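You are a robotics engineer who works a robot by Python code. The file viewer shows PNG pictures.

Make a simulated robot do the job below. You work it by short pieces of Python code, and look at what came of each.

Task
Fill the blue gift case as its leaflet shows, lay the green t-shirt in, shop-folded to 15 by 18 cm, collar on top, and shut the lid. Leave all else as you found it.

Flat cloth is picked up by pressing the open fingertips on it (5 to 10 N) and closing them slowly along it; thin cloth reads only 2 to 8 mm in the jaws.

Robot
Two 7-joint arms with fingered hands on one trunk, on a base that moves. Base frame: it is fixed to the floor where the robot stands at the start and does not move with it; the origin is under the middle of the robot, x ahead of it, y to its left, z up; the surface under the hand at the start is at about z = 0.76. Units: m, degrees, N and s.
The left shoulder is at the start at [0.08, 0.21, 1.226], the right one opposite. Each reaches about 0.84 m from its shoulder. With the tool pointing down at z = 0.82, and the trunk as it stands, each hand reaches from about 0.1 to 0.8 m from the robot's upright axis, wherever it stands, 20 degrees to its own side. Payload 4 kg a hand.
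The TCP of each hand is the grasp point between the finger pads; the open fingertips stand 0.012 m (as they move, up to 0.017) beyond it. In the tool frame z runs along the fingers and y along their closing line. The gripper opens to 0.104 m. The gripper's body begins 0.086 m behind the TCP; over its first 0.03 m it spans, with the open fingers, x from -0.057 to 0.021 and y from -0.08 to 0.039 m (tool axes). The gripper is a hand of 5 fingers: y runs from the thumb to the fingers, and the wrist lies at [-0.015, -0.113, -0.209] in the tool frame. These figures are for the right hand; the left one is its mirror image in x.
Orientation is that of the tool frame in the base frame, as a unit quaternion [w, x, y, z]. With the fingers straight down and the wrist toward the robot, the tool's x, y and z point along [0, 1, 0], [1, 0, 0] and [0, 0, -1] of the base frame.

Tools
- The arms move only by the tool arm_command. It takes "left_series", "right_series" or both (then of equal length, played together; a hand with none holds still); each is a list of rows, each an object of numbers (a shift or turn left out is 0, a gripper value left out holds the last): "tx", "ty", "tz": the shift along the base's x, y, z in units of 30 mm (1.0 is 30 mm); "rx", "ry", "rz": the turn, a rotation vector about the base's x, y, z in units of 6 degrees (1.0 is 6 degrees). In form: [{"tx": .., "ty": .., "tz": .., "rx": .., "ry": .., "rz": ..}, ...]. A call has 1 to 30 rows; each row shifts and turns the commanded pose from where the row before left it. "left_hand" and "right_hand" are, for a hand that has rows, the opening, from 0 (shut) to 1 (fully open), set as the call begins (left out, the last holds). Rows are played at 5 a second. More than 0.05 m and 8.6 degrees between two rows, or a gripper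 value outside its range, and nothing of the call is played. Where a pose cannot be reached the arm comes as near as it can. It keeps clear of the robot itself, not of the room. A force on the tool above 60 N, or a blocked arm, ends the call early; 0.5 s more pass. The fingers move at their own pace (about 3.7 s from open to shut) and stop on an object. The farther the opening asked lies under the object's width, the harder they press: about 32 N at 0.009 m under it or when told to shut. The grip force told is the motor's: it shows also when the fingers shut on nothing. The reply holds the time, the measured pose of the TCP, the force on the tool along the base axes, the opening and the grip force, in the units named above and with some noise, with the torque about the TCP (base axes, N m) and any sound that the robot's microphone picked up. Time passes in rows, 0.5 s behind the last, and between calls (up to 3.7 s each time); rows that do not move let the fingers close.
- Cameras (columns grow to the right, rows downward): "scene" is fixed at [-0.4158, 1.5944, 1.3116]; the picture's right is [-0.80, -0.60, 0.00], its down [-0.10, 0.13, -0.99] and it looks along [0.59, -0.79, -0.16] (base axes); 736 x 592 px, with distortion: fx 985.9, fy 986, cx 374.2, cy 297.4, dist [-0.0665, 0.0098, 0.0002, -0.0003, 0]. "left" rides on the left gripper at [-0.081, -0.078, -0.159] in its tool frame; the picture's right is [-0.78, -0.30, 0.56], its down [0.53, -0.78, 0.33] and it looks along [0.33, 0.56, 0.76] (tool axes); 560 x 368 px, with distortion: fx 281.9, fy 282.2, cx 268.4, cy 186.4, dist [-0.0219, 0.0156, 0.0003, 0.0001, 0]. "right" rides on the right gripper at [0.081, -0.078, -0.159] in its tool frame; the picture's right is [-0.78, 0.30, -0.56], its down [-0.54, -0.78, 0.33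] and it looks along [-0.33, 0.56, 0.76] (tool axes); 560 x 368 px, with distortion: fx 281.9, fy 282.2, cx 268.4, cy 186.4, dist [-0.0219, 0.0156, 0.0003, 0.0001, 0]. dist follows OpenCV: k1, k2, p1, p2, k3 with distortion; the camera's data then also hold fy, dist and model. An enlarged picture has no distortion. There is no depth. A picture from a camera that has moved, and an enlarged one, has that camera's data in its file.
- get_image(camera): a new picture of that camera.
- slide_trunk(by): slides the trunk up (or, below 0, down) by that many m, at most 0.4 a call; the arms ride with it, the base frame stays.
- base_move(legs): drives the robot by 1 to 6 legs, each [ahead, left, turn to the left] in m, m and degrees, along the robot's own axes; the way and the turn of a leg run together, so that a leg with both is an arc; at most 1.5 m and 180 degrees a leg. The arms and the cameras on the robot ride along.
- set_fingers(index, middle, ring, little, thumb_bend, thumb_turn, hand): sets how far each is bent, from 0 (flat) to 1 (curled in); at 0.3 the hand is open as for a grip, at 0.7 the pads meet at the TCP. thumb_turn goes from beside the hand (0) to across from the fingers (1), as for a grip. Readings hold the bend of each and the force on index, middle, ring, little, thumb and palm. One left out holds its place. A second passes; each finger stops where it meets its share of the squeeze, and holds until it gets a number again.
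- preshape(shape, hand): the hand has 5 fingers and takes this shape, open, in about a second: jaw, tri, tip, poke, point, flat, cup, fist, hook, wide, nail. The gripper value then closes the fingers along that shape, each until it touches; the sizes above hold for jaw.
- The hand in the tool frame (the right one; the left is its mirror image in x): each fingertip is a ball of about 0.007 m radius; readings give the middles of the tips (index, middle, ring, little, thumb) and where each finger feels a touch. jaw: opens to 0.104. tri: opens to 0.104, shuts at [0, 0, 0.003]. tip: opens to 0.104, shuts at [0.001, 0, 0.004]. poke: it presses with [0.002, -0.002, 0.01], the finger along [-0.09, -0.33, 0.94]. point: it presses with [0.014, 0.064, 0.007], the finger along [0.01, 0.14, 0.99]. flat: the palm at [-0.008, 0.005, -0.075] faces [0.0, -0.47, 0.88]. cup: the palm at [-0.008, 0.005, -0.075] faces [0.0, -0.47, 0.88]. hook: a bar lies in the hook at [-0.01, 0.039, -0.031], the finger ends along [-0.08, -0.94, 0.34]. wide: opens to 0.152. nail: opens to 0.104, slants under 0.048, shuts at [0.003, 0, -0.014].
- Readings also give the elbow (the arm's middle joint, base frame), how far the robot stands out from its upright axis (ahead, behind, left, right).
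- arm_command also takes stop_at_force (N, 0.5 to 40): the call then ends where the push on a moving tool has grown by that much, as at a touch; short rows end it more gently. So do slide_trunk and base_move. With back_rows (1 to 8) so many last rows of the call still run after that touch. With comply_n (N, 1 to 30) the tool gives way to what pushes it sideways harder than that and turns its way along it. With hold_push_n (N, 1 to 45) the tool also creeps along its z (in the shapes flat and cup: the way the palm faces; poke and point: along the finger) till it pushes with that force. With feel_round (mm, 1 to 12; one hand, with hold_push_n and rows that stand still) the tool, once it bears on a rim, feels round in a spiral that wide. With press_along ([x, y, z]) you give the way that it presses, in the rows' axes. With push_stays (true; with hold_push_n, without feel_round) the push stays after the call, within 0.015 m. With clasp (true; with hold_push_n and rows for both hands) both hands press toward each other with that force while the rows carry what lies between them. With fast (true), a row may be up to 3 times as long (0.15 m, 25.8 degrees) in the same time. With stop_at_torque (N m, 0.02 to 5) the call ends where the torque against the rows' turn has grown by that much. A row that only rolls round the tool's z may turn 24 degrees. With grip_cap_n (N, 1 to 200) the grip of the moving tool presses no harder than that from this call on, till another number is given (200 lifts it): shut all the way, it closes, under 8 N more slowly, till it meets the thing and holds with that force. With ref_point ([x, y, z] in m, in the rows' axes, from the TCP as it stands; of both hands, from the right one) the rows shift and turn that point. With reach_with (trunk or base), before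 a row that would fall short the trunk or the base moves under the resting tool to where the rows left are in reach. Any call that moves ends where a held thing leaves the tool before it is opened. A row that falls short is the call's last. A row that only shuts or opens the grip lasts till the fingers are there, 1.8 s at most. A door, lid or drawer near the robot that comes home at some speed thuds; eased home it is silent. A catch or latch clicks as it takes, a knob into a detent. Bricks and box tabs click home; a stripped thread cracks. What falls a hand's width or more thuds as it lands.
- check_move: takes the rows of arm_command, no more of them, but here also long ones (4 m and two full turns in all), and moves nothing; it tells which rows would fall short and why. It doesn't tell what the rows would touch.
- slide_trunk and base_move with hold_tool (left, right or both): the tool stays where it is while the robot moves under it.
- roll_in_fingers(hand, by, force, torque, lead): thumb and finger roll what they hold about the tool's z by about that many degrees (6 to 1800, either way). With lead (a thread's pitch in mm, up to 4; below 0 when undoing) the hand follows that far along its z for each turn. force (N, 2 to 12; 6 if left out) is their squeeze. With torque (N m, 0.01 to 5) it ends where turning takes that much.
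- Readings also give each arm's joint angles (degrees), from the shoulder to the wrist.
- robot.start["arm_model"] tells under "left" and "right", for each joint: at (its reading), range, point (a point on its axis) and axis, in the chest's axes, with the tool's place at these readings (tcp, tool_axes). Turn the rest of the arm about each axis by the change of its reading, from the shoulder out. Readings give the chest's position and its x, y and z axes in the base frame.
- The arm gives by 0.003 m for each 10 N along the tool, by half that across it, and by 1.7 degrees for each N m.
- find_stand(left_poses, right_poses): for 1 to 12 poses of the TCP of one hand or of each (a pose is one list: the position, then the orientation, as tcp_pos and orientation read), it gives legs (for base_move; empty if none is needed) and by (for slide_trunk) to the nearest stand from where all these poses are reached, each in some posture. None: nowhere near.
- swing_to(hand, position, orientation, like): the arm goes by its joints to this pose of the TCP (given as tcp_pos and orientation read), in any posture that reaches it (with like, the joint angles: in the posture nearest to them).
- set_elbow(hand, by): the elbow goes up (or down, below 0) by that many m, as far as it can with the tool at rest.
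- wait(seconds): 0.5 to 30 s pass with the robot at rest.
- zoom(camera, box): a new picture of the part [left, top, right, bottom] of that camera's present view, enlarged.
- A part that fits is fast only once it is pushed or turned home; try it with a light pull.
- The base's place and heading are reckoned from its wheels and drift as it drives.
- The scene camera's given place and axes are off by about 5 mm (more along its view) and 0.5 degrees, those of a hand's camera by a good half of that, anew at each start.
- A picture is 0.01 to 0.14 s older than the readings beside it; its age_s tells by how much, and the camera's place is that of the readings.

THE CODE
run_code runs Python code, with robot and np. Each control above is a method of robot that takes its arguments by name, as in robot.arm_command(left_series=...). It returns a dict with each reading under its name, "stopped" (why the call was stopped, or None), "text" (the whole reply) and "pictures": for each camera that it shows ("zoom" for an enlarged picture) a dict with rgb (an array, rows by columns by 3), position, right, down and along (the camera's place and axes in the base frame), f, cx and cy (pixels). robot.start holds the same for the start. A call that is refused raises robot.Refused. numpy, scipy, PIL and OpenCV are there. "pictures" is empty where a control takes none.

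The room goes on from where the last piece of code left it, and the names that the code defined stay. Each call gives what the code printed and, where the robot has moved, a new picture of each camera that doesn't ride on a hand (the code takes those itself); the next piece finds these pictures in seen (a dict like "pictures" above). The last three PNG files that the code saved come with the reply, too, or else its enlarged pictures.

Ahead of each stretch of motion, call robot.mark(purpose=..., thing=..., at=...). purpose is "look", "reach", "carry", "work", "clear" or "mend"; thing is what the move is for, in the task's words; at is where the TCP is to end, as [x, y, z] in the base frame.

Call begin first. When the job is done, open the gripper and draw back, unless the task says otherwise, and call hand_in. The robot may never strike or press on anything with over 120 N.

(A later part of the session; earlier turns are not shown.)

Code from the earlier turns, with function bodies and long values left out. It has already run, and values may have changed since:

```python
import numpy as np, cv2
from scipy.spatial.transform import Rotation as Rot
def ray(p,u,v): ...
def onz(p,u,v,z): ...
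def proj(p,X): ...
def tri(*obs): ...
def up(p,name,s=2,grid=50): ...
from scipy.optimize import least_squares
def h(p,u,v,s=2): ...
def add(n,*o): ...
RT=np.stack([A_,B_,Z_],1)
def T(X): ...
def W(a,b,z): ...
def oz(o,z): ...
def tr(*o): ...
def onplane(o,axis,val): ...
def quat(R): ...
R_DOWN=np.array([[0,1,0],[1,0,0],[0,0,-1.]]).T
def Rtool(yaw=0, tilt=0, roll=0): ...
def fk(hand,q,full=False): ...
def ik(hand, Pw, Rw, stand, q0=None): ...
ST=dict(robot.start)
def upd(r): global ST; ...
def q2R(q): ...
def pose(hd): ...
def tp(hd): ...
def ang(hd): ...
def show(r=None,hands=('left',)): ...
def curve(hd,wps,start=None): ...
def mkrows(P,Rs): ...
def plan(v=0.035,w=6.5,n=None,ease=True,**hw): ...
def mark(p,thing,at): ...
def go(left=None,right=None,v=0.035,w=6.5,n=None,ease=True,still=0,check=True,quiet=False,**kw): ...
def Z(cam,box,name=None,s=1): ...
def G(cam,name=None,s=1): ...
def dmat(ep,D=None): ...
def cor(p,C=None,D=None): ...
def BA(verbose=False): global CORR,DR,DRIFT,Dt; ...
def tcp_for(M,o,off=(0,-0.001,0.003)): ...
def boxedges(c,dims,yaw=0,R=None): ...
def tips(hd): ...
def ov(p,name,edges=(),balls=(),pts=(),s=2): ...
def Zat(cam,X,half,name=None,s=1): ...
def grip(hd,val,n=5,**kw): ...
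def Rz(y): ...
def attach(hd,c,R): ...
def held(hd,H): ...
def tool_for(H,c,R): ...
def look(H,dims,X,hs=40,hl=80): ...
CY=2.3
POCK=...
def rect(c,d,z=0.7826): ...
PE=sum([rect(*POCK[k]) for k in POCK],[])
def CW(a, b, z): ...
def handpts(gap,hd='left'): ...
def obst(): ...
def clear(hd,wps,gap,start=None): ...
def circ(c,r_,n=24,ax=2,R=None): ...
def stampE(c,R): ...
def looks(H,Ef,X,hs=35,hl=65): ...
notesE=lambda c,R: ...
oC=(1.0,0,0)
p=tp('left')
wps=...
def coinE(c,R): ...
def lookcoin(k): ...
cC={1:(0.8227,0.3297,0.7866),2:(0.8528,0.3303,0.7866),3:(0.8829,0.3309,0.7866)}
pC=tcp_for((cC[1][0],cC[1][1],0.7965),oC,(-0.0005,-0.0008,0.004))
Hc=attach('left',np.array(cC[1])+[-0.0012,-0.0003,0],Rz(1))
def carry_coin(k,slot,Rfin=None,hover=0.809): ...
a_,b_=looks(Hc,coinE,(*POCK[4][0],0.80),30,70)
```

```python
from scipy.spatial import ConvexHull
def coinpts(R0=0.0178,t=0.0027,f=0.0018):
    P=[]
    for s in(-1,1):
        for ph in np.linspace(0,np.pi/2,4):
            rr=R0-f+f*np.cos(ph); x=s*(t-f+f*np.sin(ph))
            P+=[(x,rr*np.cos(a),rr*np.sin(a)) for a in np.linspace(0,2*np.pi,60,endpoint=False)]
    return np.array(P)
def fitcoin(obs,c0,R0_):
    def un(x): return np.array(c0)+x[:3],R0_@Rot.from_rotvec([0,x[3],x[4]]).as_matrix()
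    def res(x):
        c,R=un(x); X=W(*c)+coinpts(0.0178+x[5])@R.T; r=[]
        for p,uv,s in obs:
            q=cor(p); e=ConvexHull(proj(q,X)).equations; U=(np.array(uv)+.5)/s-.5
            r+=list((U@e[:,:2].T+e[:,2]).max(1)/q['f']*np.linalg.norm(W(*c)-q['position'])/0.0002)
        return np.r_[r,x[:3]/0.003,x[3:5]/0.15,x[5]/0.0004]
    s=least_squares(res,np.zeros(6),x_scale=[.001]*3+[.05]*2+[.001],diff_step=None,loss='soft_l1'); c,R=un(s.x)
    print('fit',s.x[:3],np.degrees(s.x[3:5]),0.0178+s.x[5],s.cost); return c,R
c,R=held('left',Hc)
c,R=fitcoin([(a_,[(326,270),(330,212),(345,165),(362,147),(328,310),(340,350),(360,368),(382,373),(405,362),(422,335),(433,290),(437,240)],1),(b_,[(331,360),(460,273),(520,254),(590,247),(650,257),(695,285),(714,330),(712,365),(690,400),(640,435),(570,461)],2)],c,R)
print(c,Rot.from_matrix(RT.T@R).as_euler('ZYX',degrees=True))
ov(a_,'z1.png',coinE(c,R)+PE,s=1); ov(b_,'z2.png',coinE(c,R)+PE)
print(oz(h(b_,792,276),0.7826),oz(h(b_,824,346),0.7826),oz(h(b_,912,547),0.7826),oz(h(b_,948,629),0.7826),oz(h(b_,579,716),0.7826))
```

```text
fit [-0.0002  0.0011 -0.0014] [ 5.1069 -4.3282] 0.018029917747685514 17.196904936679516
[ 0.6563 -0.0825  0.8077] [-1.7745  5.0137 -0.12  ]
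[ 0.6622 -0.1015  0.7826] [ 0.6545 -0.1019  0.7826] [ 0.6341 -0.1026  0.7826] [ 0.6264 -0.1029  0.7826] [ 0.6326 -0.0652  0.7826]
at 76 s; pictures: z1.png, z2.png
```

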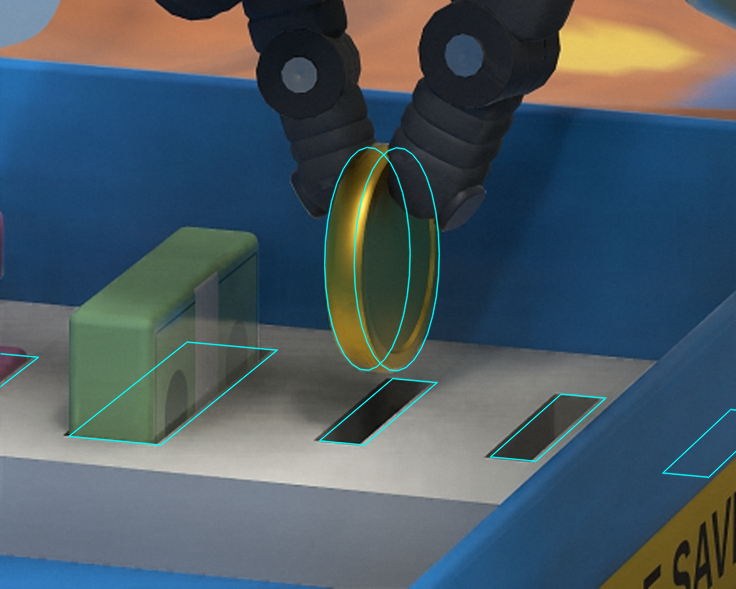

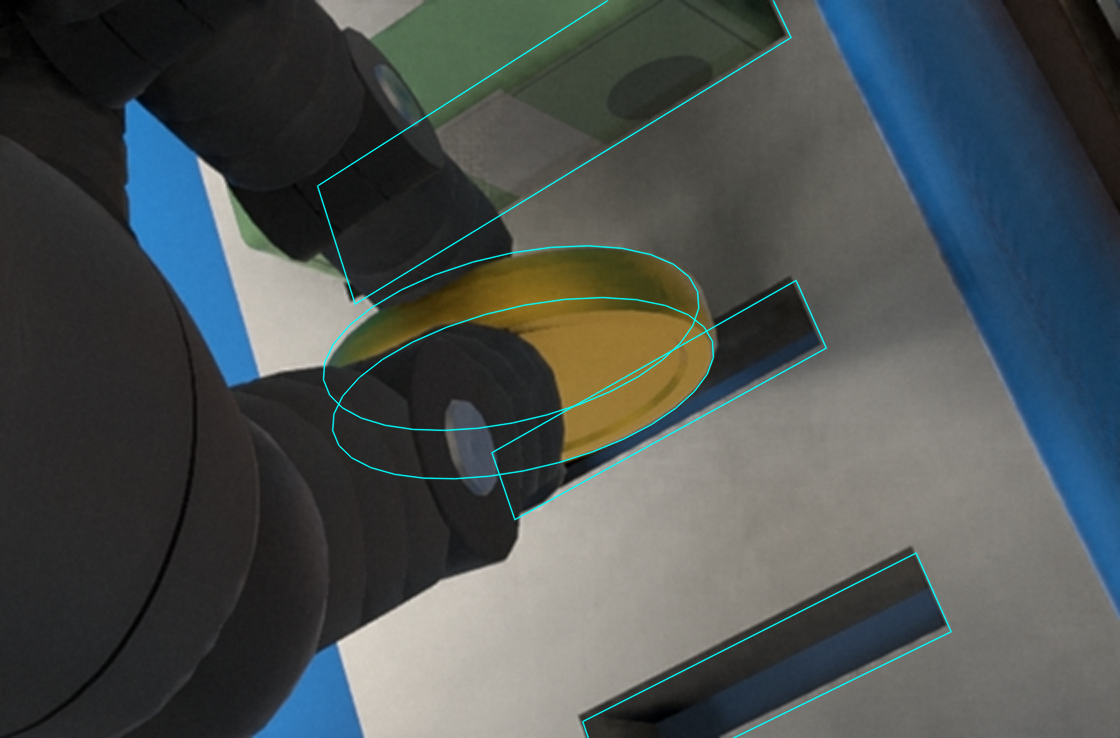

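```python
Hc1=attach('left',c,R); print(Hc1[0],Rot.from_matrix(R_DOWN@Hc1[1]).as_euler('ZYX',degrees=True))
for k in (4,5,6): POCK[k]=((POCK[k][0][0]+0.0004,POCK[k][0][1]+0.0001),POCK[k][1])
PE=sum([rect(*POCK[k]) for k in POCK],[])
def Ry(d): return Rot.from_euler('y',d,degrees=True).as_matrix()
cs=POCK[4][0]
r=go(left=[tool_for(Hc1,(cs[0],cs[1],0.803),Rz(CY)@Ry(1)),tool_for(Hc1,(cs[0],cs[1],0.7855),Rz(CY)@Ry(1))],n=8,stop_at_force=6)
a_,b_=looks(Hc1,coinE,(*POCK[4][0],0.79),30,70)
```

```text
[ 0.0018 -0.0021  0.0151] [-4.3319  5.1882 -0.2692]
t 77.7 stopped: None
left tcp [ 0.6594 -0.0842  0.8006] ang [ 6.4  3.8 -0.1] F [ 0.6 -0.4 -0.8] gap 0.0 grip 9.1 ff [9.6, 0.1, 0.0, 0.0, 9.5, 0.1] q [-29.0, 47.7, -38.8, 54.4, -12.7, -87.6, 80.7]
  | left joints allow a turn about the tool's z of: [150.0, -40.0]
held at [ 0.6581 -0.0826  0.7854]
at 78 s; pictures: scene, z1.png, z2.png
```

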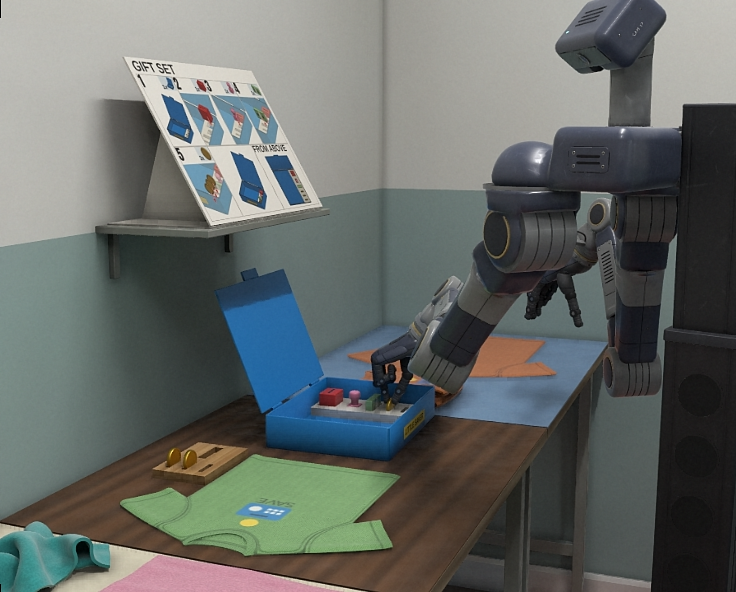

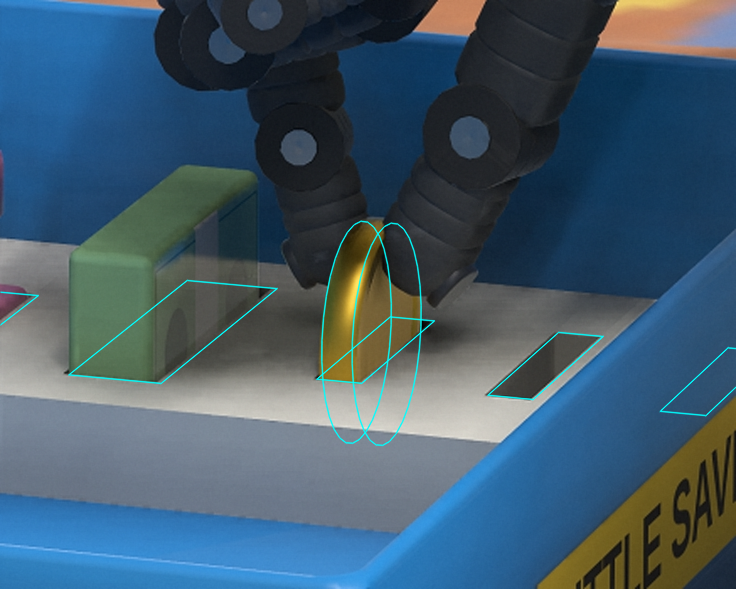

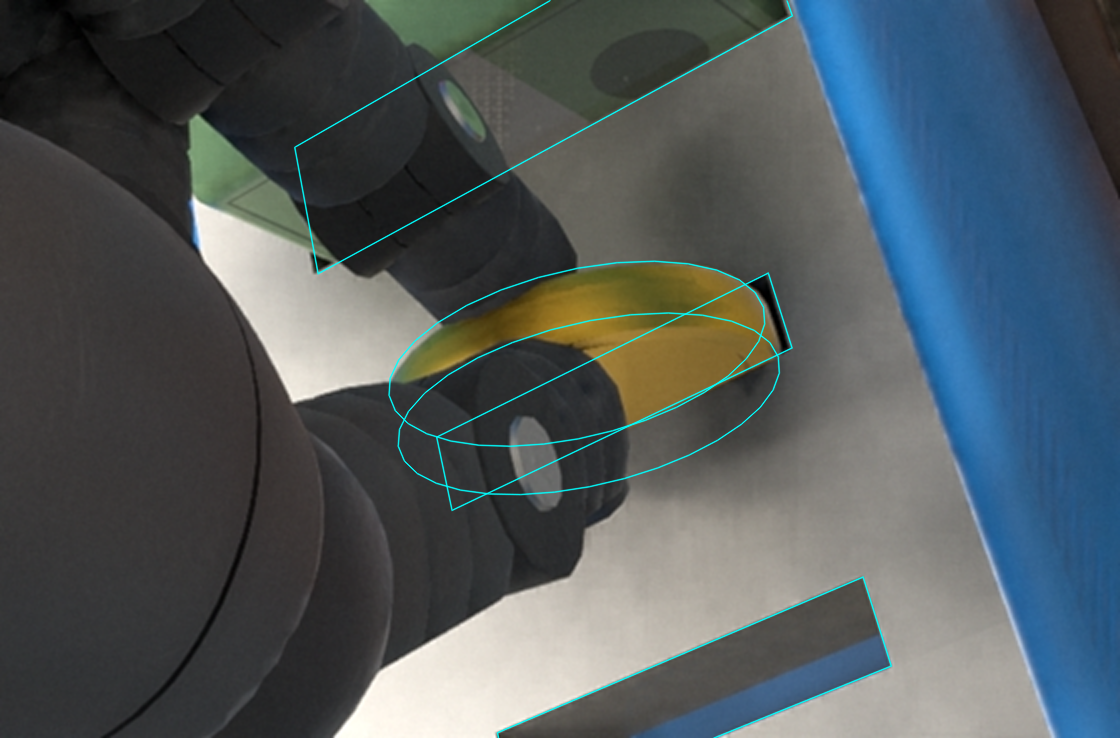

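```python
mark('clear','gold coin',tp('left')+[0,0.01,0.06])
grip('left',0.13,n=2)
Z('scene',[350,380,420,425],'z3.png')
oC=(5.0,4,0)
def reach_coin(k,zb,oC):
    pC=tcp_for((cC[k][0],cC[k][1],zb),oC,(0.0,-0.0015,0.004)); p=tp('left')
    wps=[(p+[0,0,0.025],None),((p[0]+0.025,-0.02,0.858),oC),((0.755,0.21,0.86),oC),((pC[0]-0.012,0.318,0.842),oC),(pC+[0,0,0.02],oC)]
    print(clear('left',wps+[(pC,oC)],0.016))
    mark('reach','gold coin',pC)
    go(left=wps,v=0.03,quiet=True); show(); return pC
pC=reach_coin(2,0.797,oC)
lookcoin(2)
```

```text
t 79.4 stopped: None
left tcp [ 0.6589 -0.0848  0.8002] ang [ 6.4  3.8 -0.1] F [ 1.  -0.1 -0.7] gap 0.0145 grip 0.0 ff [0.0, 0.1, 0.0, 0.0, 0.0, 0.0] q [-29.1, 47.7, -38.8, 54.3, -12.7, -87.6, 80.9]
  | left joints allow a turn about the tool's z of: [150.0, -40.0]
{'lid': (0.049, 0.59, 1), 'shelf': (0.079, 0.92, 29), 'wall': (0.117, 0.97, 3), 'rim': (0.025, 0.54, 4)}
t 84.6 stopped: None
left tcp [0.8544 0.3296 0.8218] ang [ 5.2  4.2 -0.2] F [0.6 0.  0.2] gap 0.0145 grip 0.1 ff [0.1, 0.0, 0.0, 0.1, 0.0, 0.0] q [32.7, 35.1, -30.2, 75.9, 4.7, -67.1, 19.2]
  | left joints allow a turn about the tool's z of: [100.0, -100.0]
at 85 s; pictures: scene, z3.png, z1.png, z2.png
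```

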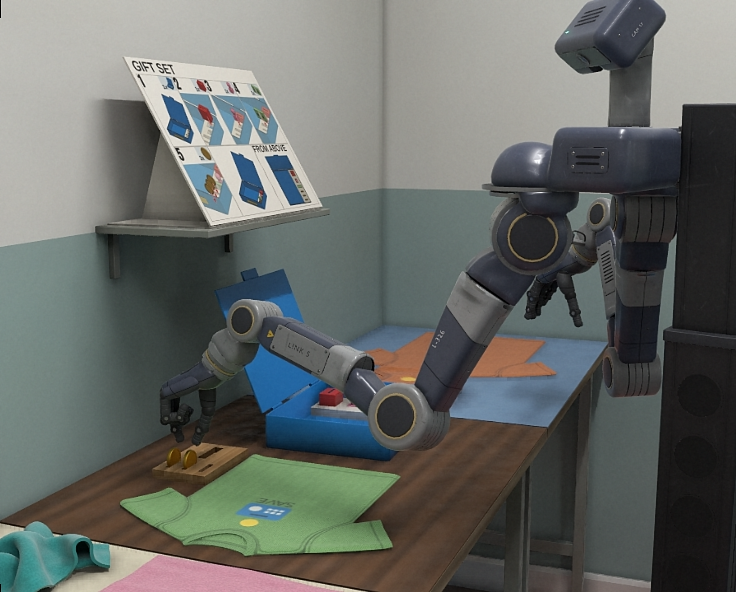

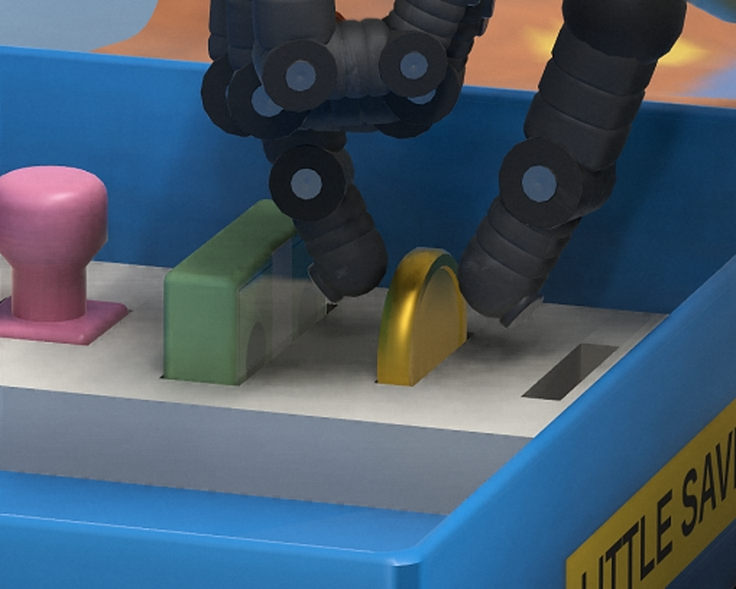

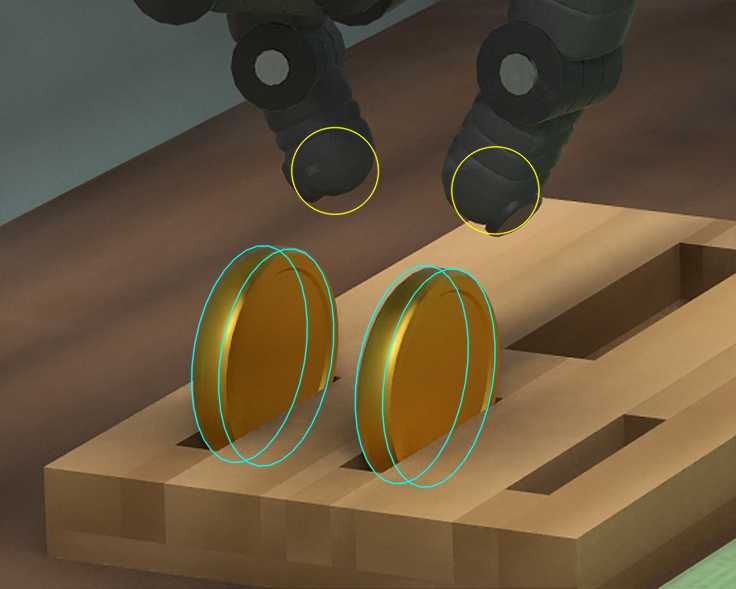

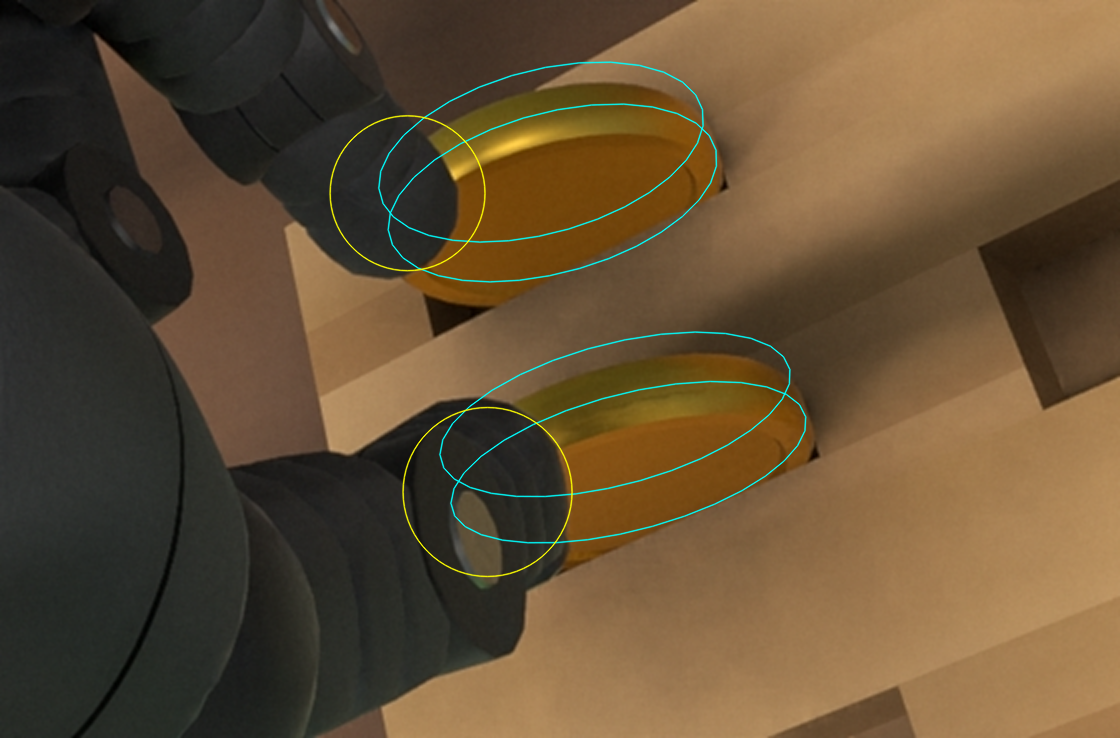

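```python
for k in (2,3): cC[k]=(cC[k][0]-0.0017,cC[k][1]-0.0002,cC[k][2])
pC=tcp_for((cC[2][0],cC[2][1],0.797),oC,(0.0,-0.0017,0.004))
go(left=[(pC,oC)],v=0.012)
grip('left',0.0,n=3,grip_cap_n=9)
print(ST['left_fingertips'])
assert ST['left_finger forces'][0]>5 and ST['left_finger forces'][4]>5
Hc=attach('left',cC[2],Rz(1)); print(Hc[0])
carry_coin(2,5)
a_,b_=looks(Hc,coinE,(*POCK[5][0],0.80),30,70)
print(ST['left_fingertips'])
```

```text
t 85.7 stopped: None
left tcp [0.8522 0.3306 0.8007] ang [ 5.2  4.2 -0.2] F [0.1 0.7 0.2] gap 0.0145 grip 0.1 ff [0.0, 0.0, 0.1, 0.1, 0.1, 0.0] q [32.9, 33.2, -30.4, 74.3, 3.8, -63.8, 19.2]
  | left joints allow a turn about the tool's z of: [100.0, -100.0]
t 87.6 stopped: None
left tcp [0.8521 0.3305 0.8007] ang [ 5.2  4.2 -0.2] F [-0.   0.6  0.2] gap 0.0032 grip 9.1 ff [7.5, 0.0, 0.0, 0.0, 7.5, 0.1] q [32.9, 33.2, -30.3, 74.3, 3.9, -63.8, 19.2]
  | left joints allow a turn about the tool's z of: [100.0, -100.0]
[[-0.0006, 0.0069, 0.0043], [0.0095, -0.0027, -0.056], [0.0244, -0.0061, -0.0642], [0.0363, -0.0074, -0.0693], [0.0005, -0.0089, 0.0019]]
[-0.0003 -0.002   0.014 ]
{'lid': (0.065, 0.39, 1), 'shelf': (0.08, 0.08, 29), 'wall': (0.121, 0.0, 22), 'rim': (0.026, 1.0, 5)}
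t 93.7 stopped: None
left tcp [ 0.6305 -0.0833  0.8232] ang [6.3 4.2 0.2] F [-0.8  0.2 -1.7] gap 0.0032 grip 9.1 ff [7.7, 0.0, 0.0, 0.0, 7.6, 0.0] q [-29.7, 46.8, -40.1, 61.4, -12.9, -94.6, 81.0]
  | left joints allow a turn about the tool's z of: [160.0, -50.0]
held at [ 0.6295 -0.0837  0.8091]
[[-0.0006, 0.0069, 0.0043], [0.0083, -0.0023, -0.0591], [0.025, -0.0053, -0.0646], [0.0363, -0.0049, -0.0709], [0.0005, -0.0089, 0.0019]]
at 94 s; pictures: scene, z1.png, z2.png
```

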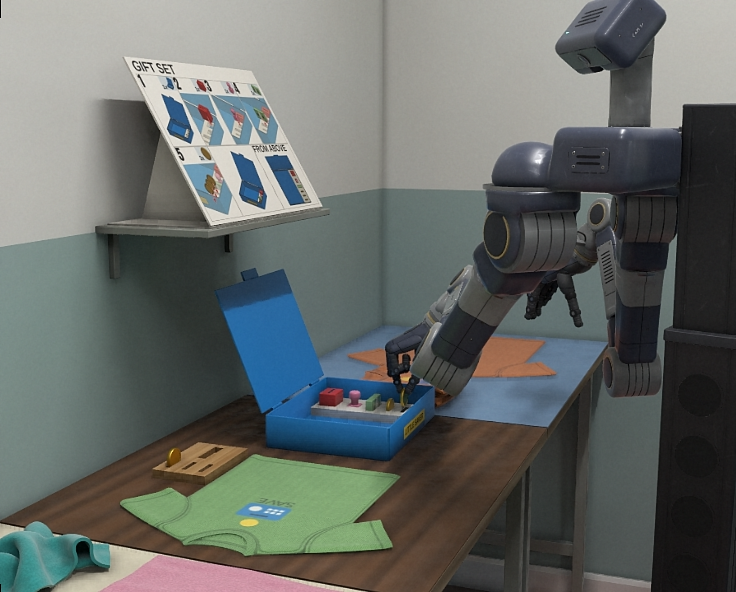

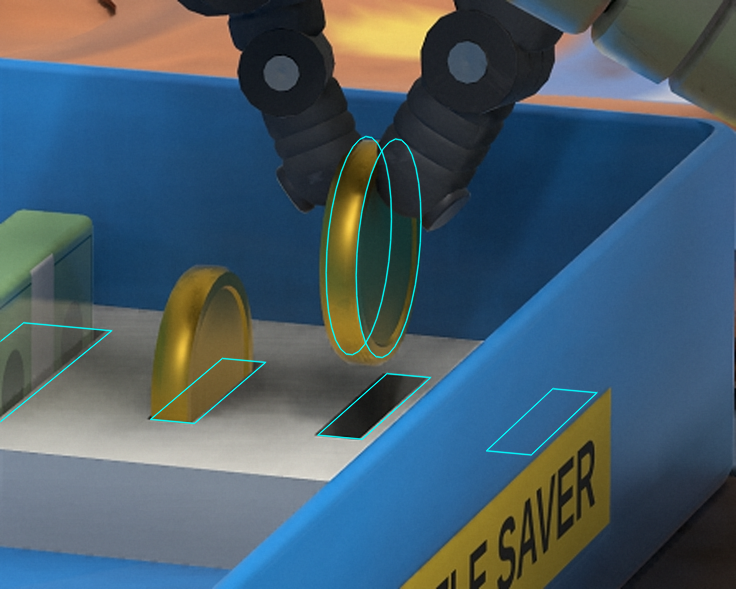

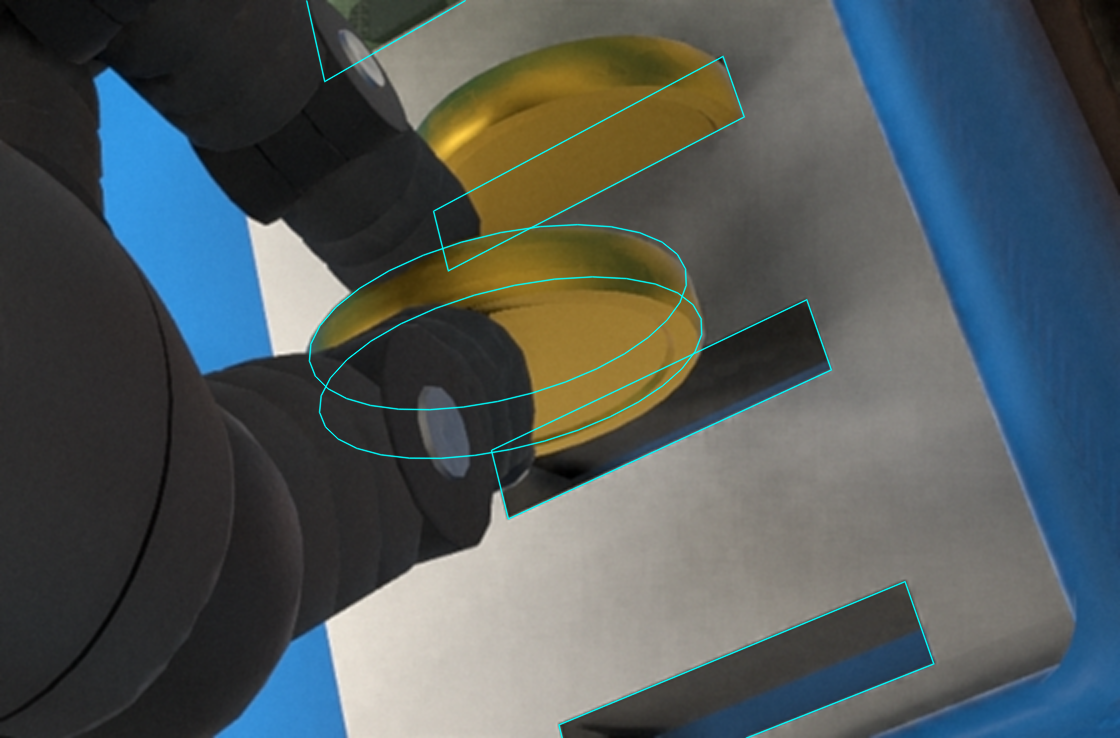

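```python
c,R=held('left',Hc)
c,R=fitcoin([(a_,[(320,265),(323,215),(337,168),(355,143),(322,305),(333,343),(350,361),(370,366),(392,353),(408,325),(417,275)],1),(b_,[(318,345),(360,290),(500,234),(580,228),(640,238),(685,270),(702,315),(699,352),(672,395),(620,428),(540,455)],2)],c,R)
print(c,Rot.from_matrix(RT.T@R).as_euler('ZYX',degrees=True))
print('near wall foot',oz(h(b_,1060,665),0.7826),oz(h(b_,870,735),0.7826))
Hc2=attach('left',c,R); cs=POCK[5][0]
r=go(left=[tool_for(Hc2,(cs[0],cs[1],0.803),Rz(CY)@Ry(2)),tool_for(Hc2,(cs[0],cs[1],0.787),Rz(CY)@Ry(2))],n=8,stop_at_force=6)
a_,b_=looks(Hc2,coinE,(*POCK[5][0],0.79),30,70)
```

```text
fit [ 0.0005  0.0003 -0.0014] [ 4.0004 -1.772 ] 0.01768835835483417 15.216145833833846
[ 0.63   -0.0833  0.8077] [0.4099 4.0454 0.3073]
near wall foot [ 0.5951 -0.1147  0.7826] [ 0.5946 -0.0965  0.7826]
t 95.8 stopped: None
left tcp [ 0.6294 -0.0844  0.802 ] ang [ 8.2  6.4 -0.5] F [ 0.7  0.  -0.4] gap 0.0039 grip 8.9 ff [8.2, 0.1, 0.1, 0.0, 8.1, 0.0] q [-30.3, 45.8, -42.8, 58.5, -14.2, -92.5, 86.6]
  | left joints allow a turn about the tool's z of: [160.0, -50.0]
held at [ 0.6295 -0.0845  0.7865]
at 96 s; pictures: scene, z1.png, z2.png
```

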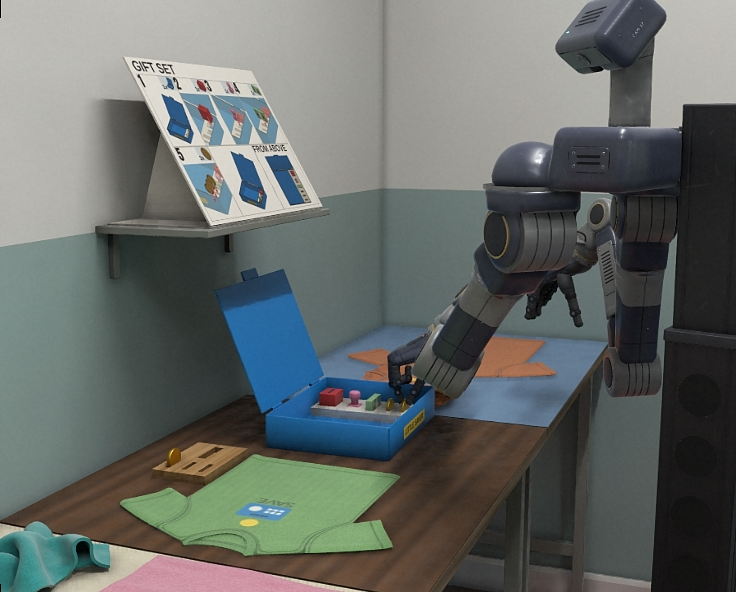

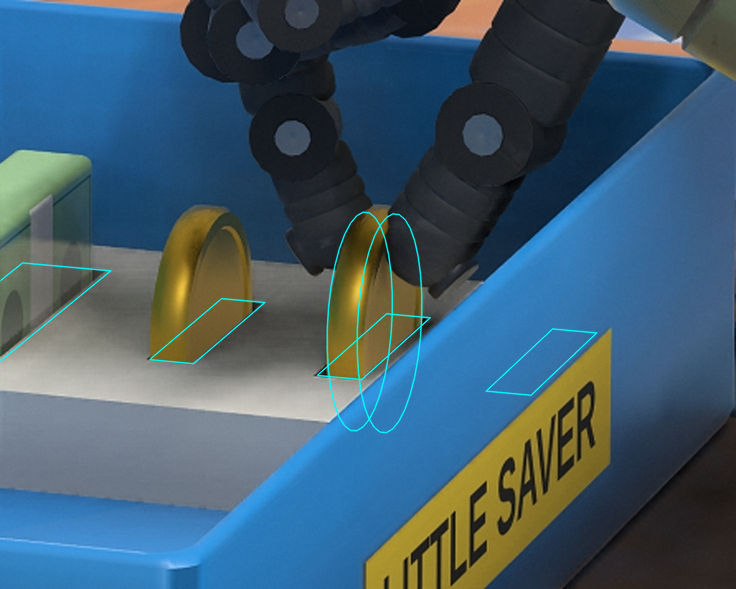

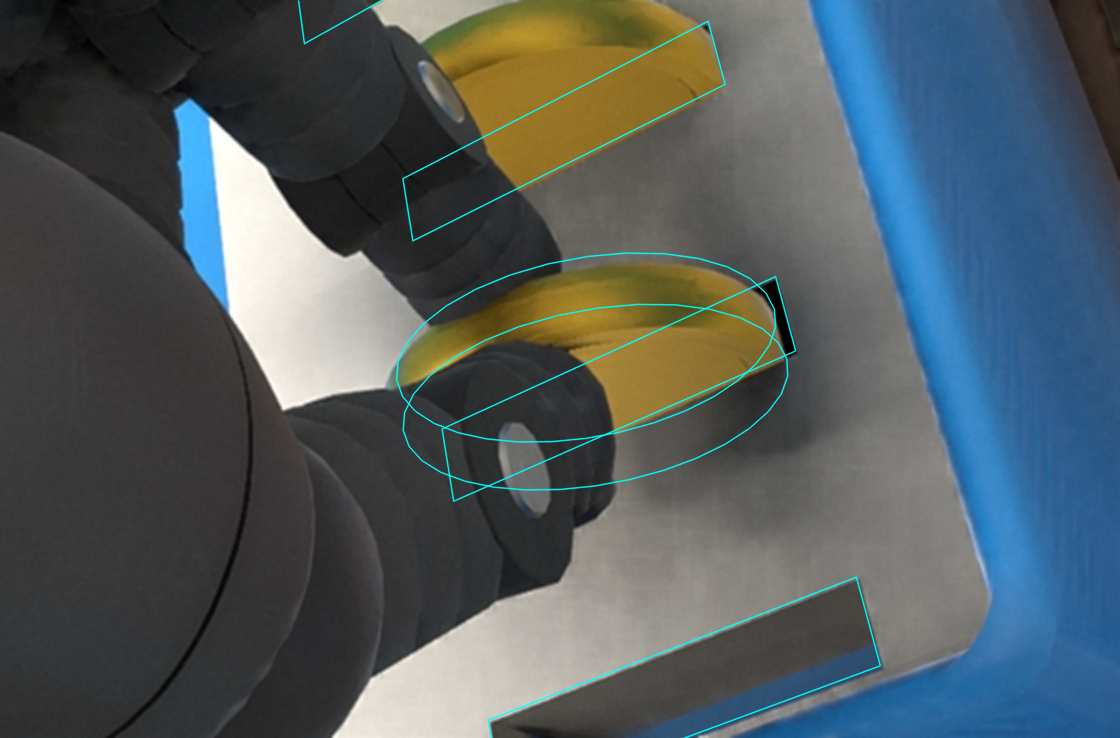

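```python
print('rim inner',oz(h(b_,965,655),0.8222),oz(h(b_,720,735),0.8222))
mark('clear','gold coin',tp('left')+[0,0.01,0.06])
grip('left',0.12,n=2)
Z('scene',[360,380,430,425],'z3.png')
oC=(5.0,5,0)
pC=reach_coin(3,0.7985,oC)
lookcoin(3)
```

```text
rim inner [ 0.5852 -0.1264  0.8222] [ 0.585  -0.1091  0.8222]
t 97.3 stopped: None
left tcp [ 0.6293 -0.0844  0.802 ] ang [ 8.1  6.4 -0.5] F [ 0.6  0.  -0.2] gap 0.0129 grip 0.1 ff [0.0, 0.0, 0.0, 0.0, 0.1, 0.1] q [-30.3, 45.8, -42.8, 58.5, -14.2, -92.5, 86.5]
  | left joints allow a turn about the tool's z of: [160.0, -50.0]
{'lid': (0.052, 0.59, 0), 'shelf': (0.065, 0.92, 29), 'wall': (0.09, 0.97, 3), 'rim': (0.014, 0.0, 5)}
t 102.7 stopped: None
left tcp [0.8822 0.3315 0.8229] ang [5.  4.7 0.2] F [ 0.8 -0.9 -0.6] gap 0.0129 grip 0.1 ff [0.0, 0.0, 0.0, 0.1, 0.0, 0.0] q [31.5, 39.8, -30.8, 68.7, 6.2, -63.7, 19.7]
  | left joints allow a turn about the tool's z of: [90.0, -90.0]
at 103 s; pictures: scene, z3.png, z1.png, z2.png
```

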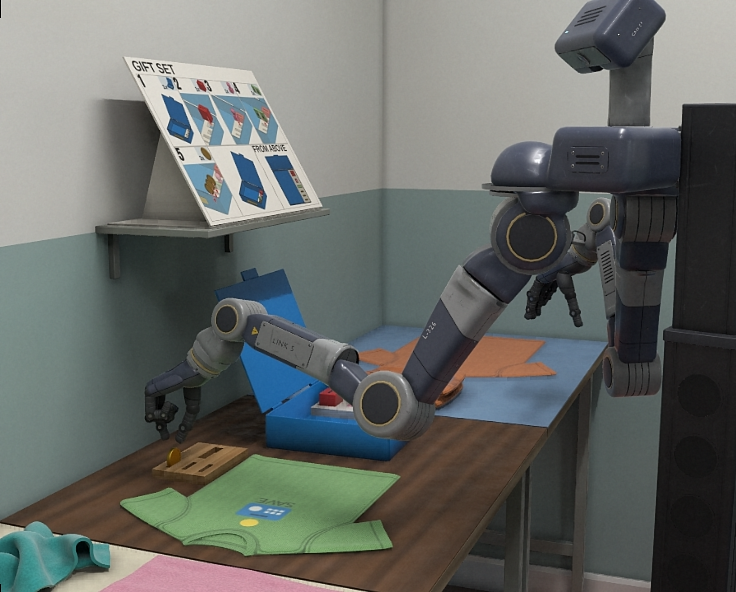

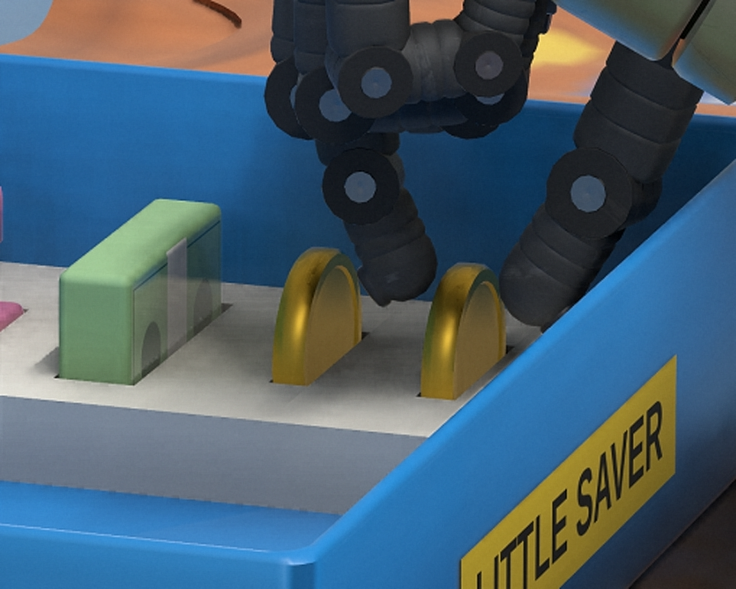

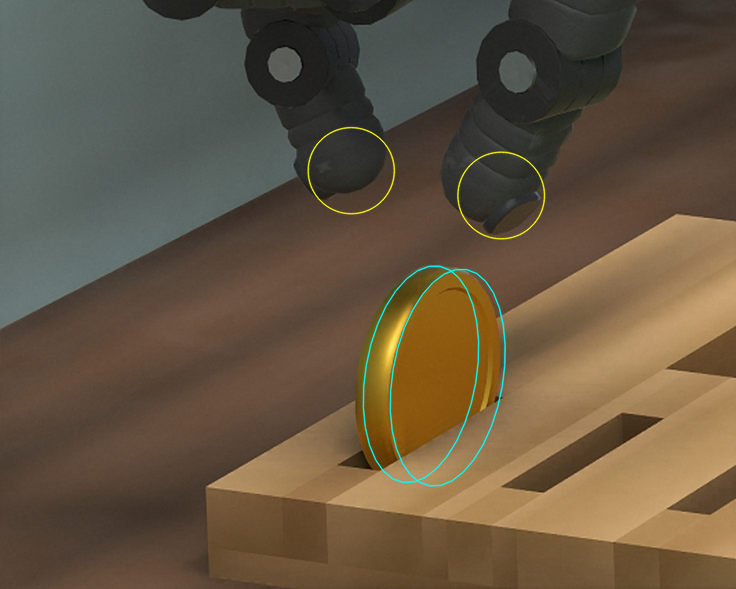

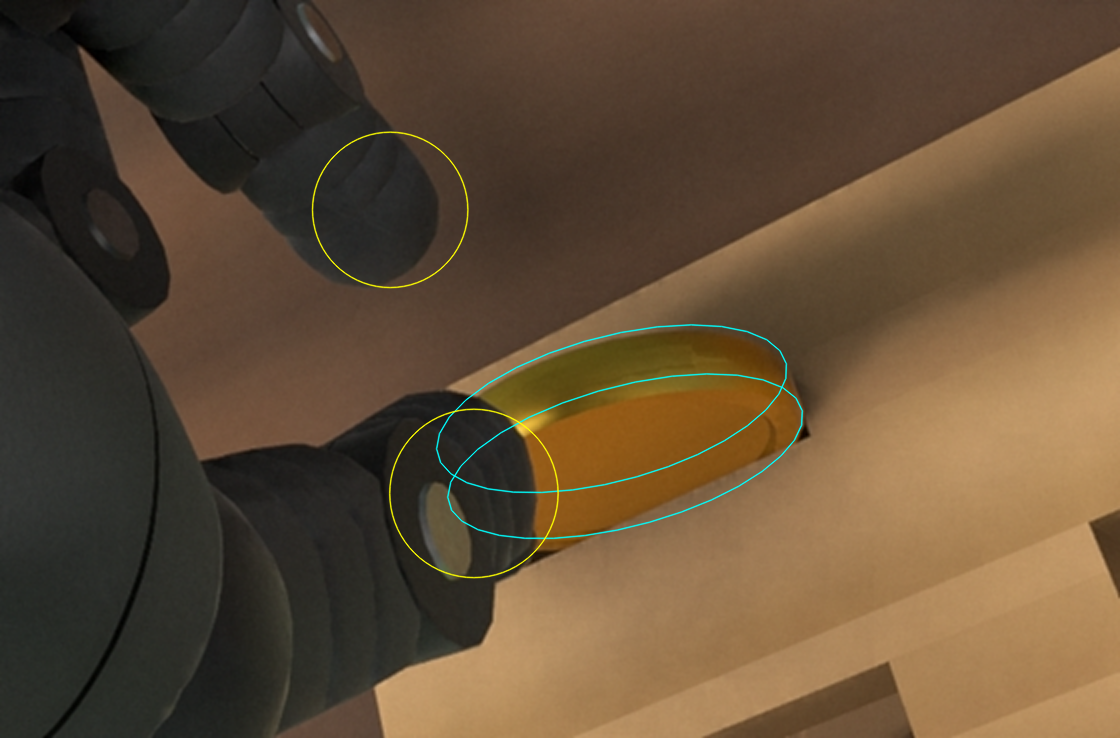

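```python
pC=tcp_for((cC[3][0]-0.0003,cC[3][1],0.7985),oC,(0.0,-0.0017,0.004))
go(left=[(pC,oC)],v=0.012)
grip('left',0.0,n=3,grip_cap_n=9)
print(ST['left_fingertips'])
assert ST['left_finger forces'][0]>5 and ST['left_finger forces'][4]>5
Hc=attach('left',np.array(cC[3])+[0,0,-0.001],Rz(0)@Ry(1)); print(Hc[0])
c=np.array(cC[3]); cs=POCK[6][0]; Rf=Rz(CY)@Ry(12.5)
def coin_at(H,bottom,Rf): return tool_for(H,T(W(*bottom)+Rf[:,2]*0.0178),Rf)
wps=[tool_for(Hc,(c[0],c[1],0.803),Rz(0)@Ry(1)),tool_for(Hc,(c[0]-0.02,c[1]-0.012,0.832),Rz(1)@Ry(1)),tool_for(Hc,(0.73,0.18,0.858),Rz(1)@Ry(4)),tool_for(Hc,(cs[0]+0.022,-0.05,0.842),Rz(CY)@Ry(11)),coin_at(Hc,(cs[0]+0.002,cs[1],0.791),Rf)]
print(clear('left',wps,0.004))
mark('carry','gold coin',coin_at(Hc,(cs[0],cs[1],0.778),Rf)[0])
go(left=wps,v=0.028)
a_,b_=looks(Hc,coinE,(cs[0]+0.004,cs[1],0.808),30,70)
print(ST['left_fingertips'])
```

```text
t 103.9 stopped: None
left tcp [0.8823 0.3299 0.8023] ang [ 5.1  5.  -0.3] F [ 0.7 -1.  -1.4] gap 0.0129 grip 0.1 ff [0.0, 0.0, 0.1, 0.0, 0.0, 0.0] q [31.2, 38.4, -30.7, 66.6, 5.7, -60.2, 20.0]
  | left joints allow a turn about the tool's z of: [90.0, -90.0]
t 105.6 stopped: None
left tcp [0.882  0.3301 0.8023] ang [ 5.1  5.  -0.3] F [ 1.1 -0.9 -1.4] gap 0.0053 grip 9.0 ff [8.1, 0.0, 0.0, 0.0, 8.2, 0.0] q [31.2, 38.4, -30.7, 66.6, 5.7, -60.2, 20.0]
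  | left joints allow a turn about the tool's z of: [90.0, -90.0]
[[-0.0014, 0.0069, 0.0035], [0.0087, -0.0036, -0.055], [0.0241, -0.0073, -0.0624], [0.0356, -0.0083, -0.0672], [-0.0002, -0.0091, 0.0026]]
[ 0.0008 -0.0022  0.0166]
{'lid': (0.062, 0.39, 1), 'shelf': (0.064, 0.08, 29), 'wall': (0.091, 0.02, 22), 'rim': (0.012, 1.0, 4)}
t 111.5 stopped: None
left tcp [ 0.6125 -0.0849  0.8244] ang [ 7.4 -6.6  1. ] F [ 1.3 -1.8 -1.2] gap 0.0053 grip 8.9 ff [8.1, 0.1, 0.0, 0.0, 8.2, 0.0] q [-30.0, 49.4, -35.9, 59.9, -3.6, -97.8, 78.2]
  | left joints allow a turn about the tool's z of: [150.0, -50.0]
held at [ 0.6083 -0.0844  0.8082]
[[-0.0014, 0.0069, 0.0035], [0.0091, -0.002, -0.0589], [0.0254, -0.0036, -0.0663], [0.0373, -0.0042, -0.0708], [0.0002, -0.0082, 0.002]]
at 112 s; pictures: scene, z1.png, z2.png
```

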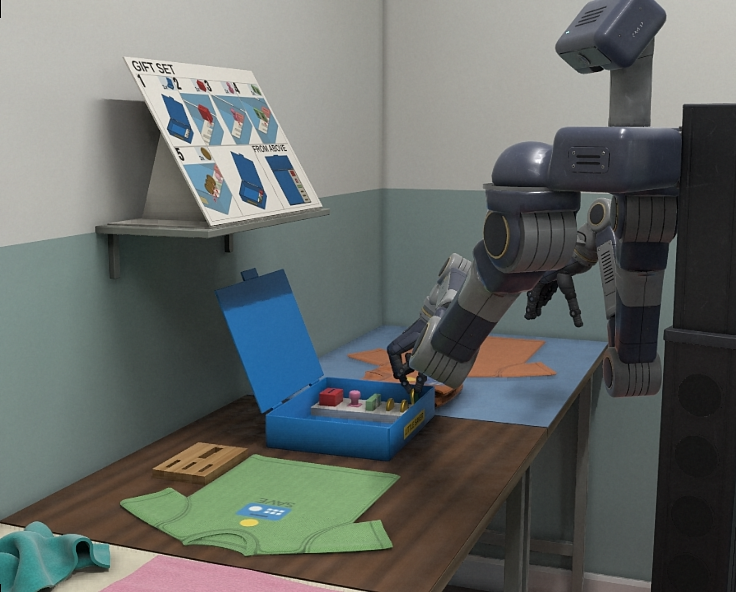

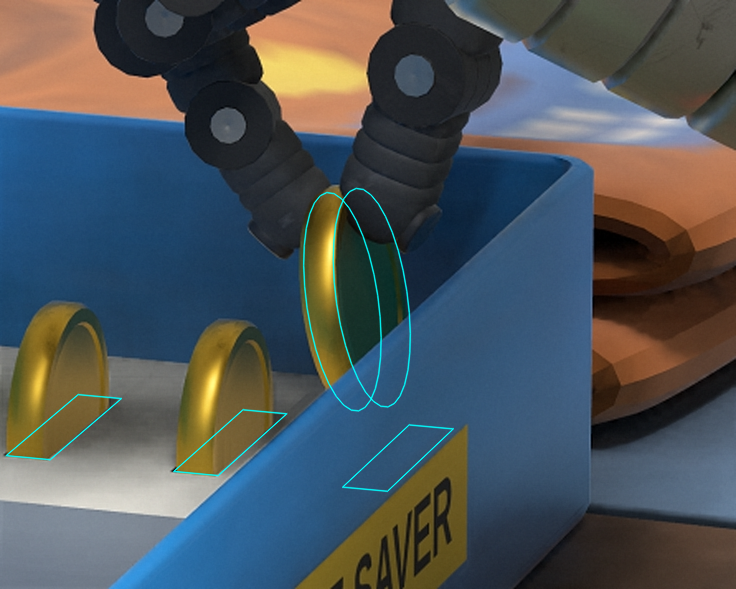

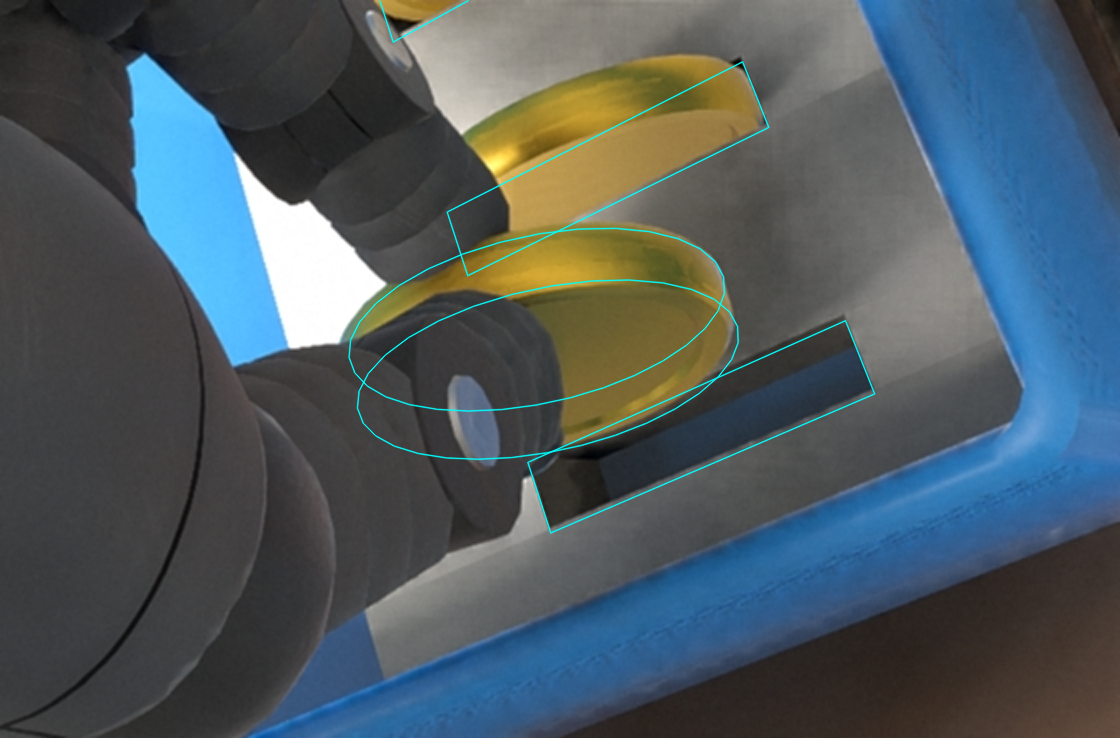

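```python
c,R=held('left',Hc)
c,R=fitcoin([(a_,[(300,265),(303,225),(315,195),(333,185),(303,315),(314,360),(325,385),(403,320),(402,285),(395,250)],1),(b_,[(342,340),(365,303),(385,288),(520,231),(600,222),(660,228),(705,250),(728,290),(733,330),(722,365),(680,402),(620,430),(565,446)],2)],c,R)
print(c,Rot.from_matrix(RT.T@R).as_euler('ZYX',degrees=True), 'bottom',T(W(*c)-R[:,2]*0.0178))
ov(a_,'z1.png',coinE(c,R)+PE,s=1); ov(b_,'z2.png',coinE(c,R)+PE)
print('slot',[oz(h(b_,*uv),0.7826) for uv in [(844,316),(873,392),(549,530),(526,460)]])
print('rim',[oz(h(b_,*uv),0.8222) for uv in [(1000,428),(600,607),(280,722)]])
for uv in [(441,215),(446,180),(462,140),(471,115),(497,90),(500,60)]: print(uv,onplane((a_,*uv),1,-0.0850))
```

```text
fit [ 0.0005  0.0005 -0.0001] [0.5161 0.0881] 0.01843774025631384 9.316882512819994
[ 0.6088 -0.084   0.8081] [ 2.3782 13.1341  0.2952] bottom [ 0.6047 -0.0841  0.7908]
slot [array([ 0.6064, -0.1038,  0.7826]), array([ 0.5987, -0.104 ,  0.7826]), array([ 0.5973, -0.0666,  0.7826]), array([ 0.6047, -0.0663,  0.7826])]
rim [array([ 0.5863, -0.1259,  0.8222]), array([ 0.5838, -0.0898,  0.8222]), array([ 0.5837, -0.057 ,  0.8222])]
(441, 215) [ 0.5944 -0.085   0.8232]
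(446, 180) [ 0.5936 -0.085   0.829 ]
(462, 140) [ 0.591  -0.085   0.8358]
(471, 115) [ 0.5895 -0.085   0.84  ]
(497, 90) [ 0.5852 -0.085   0.8445]
(500, 60) [ 0.5847 -0.085   0.8494]
at 112 s; pictures: z1.png, z2.png
```

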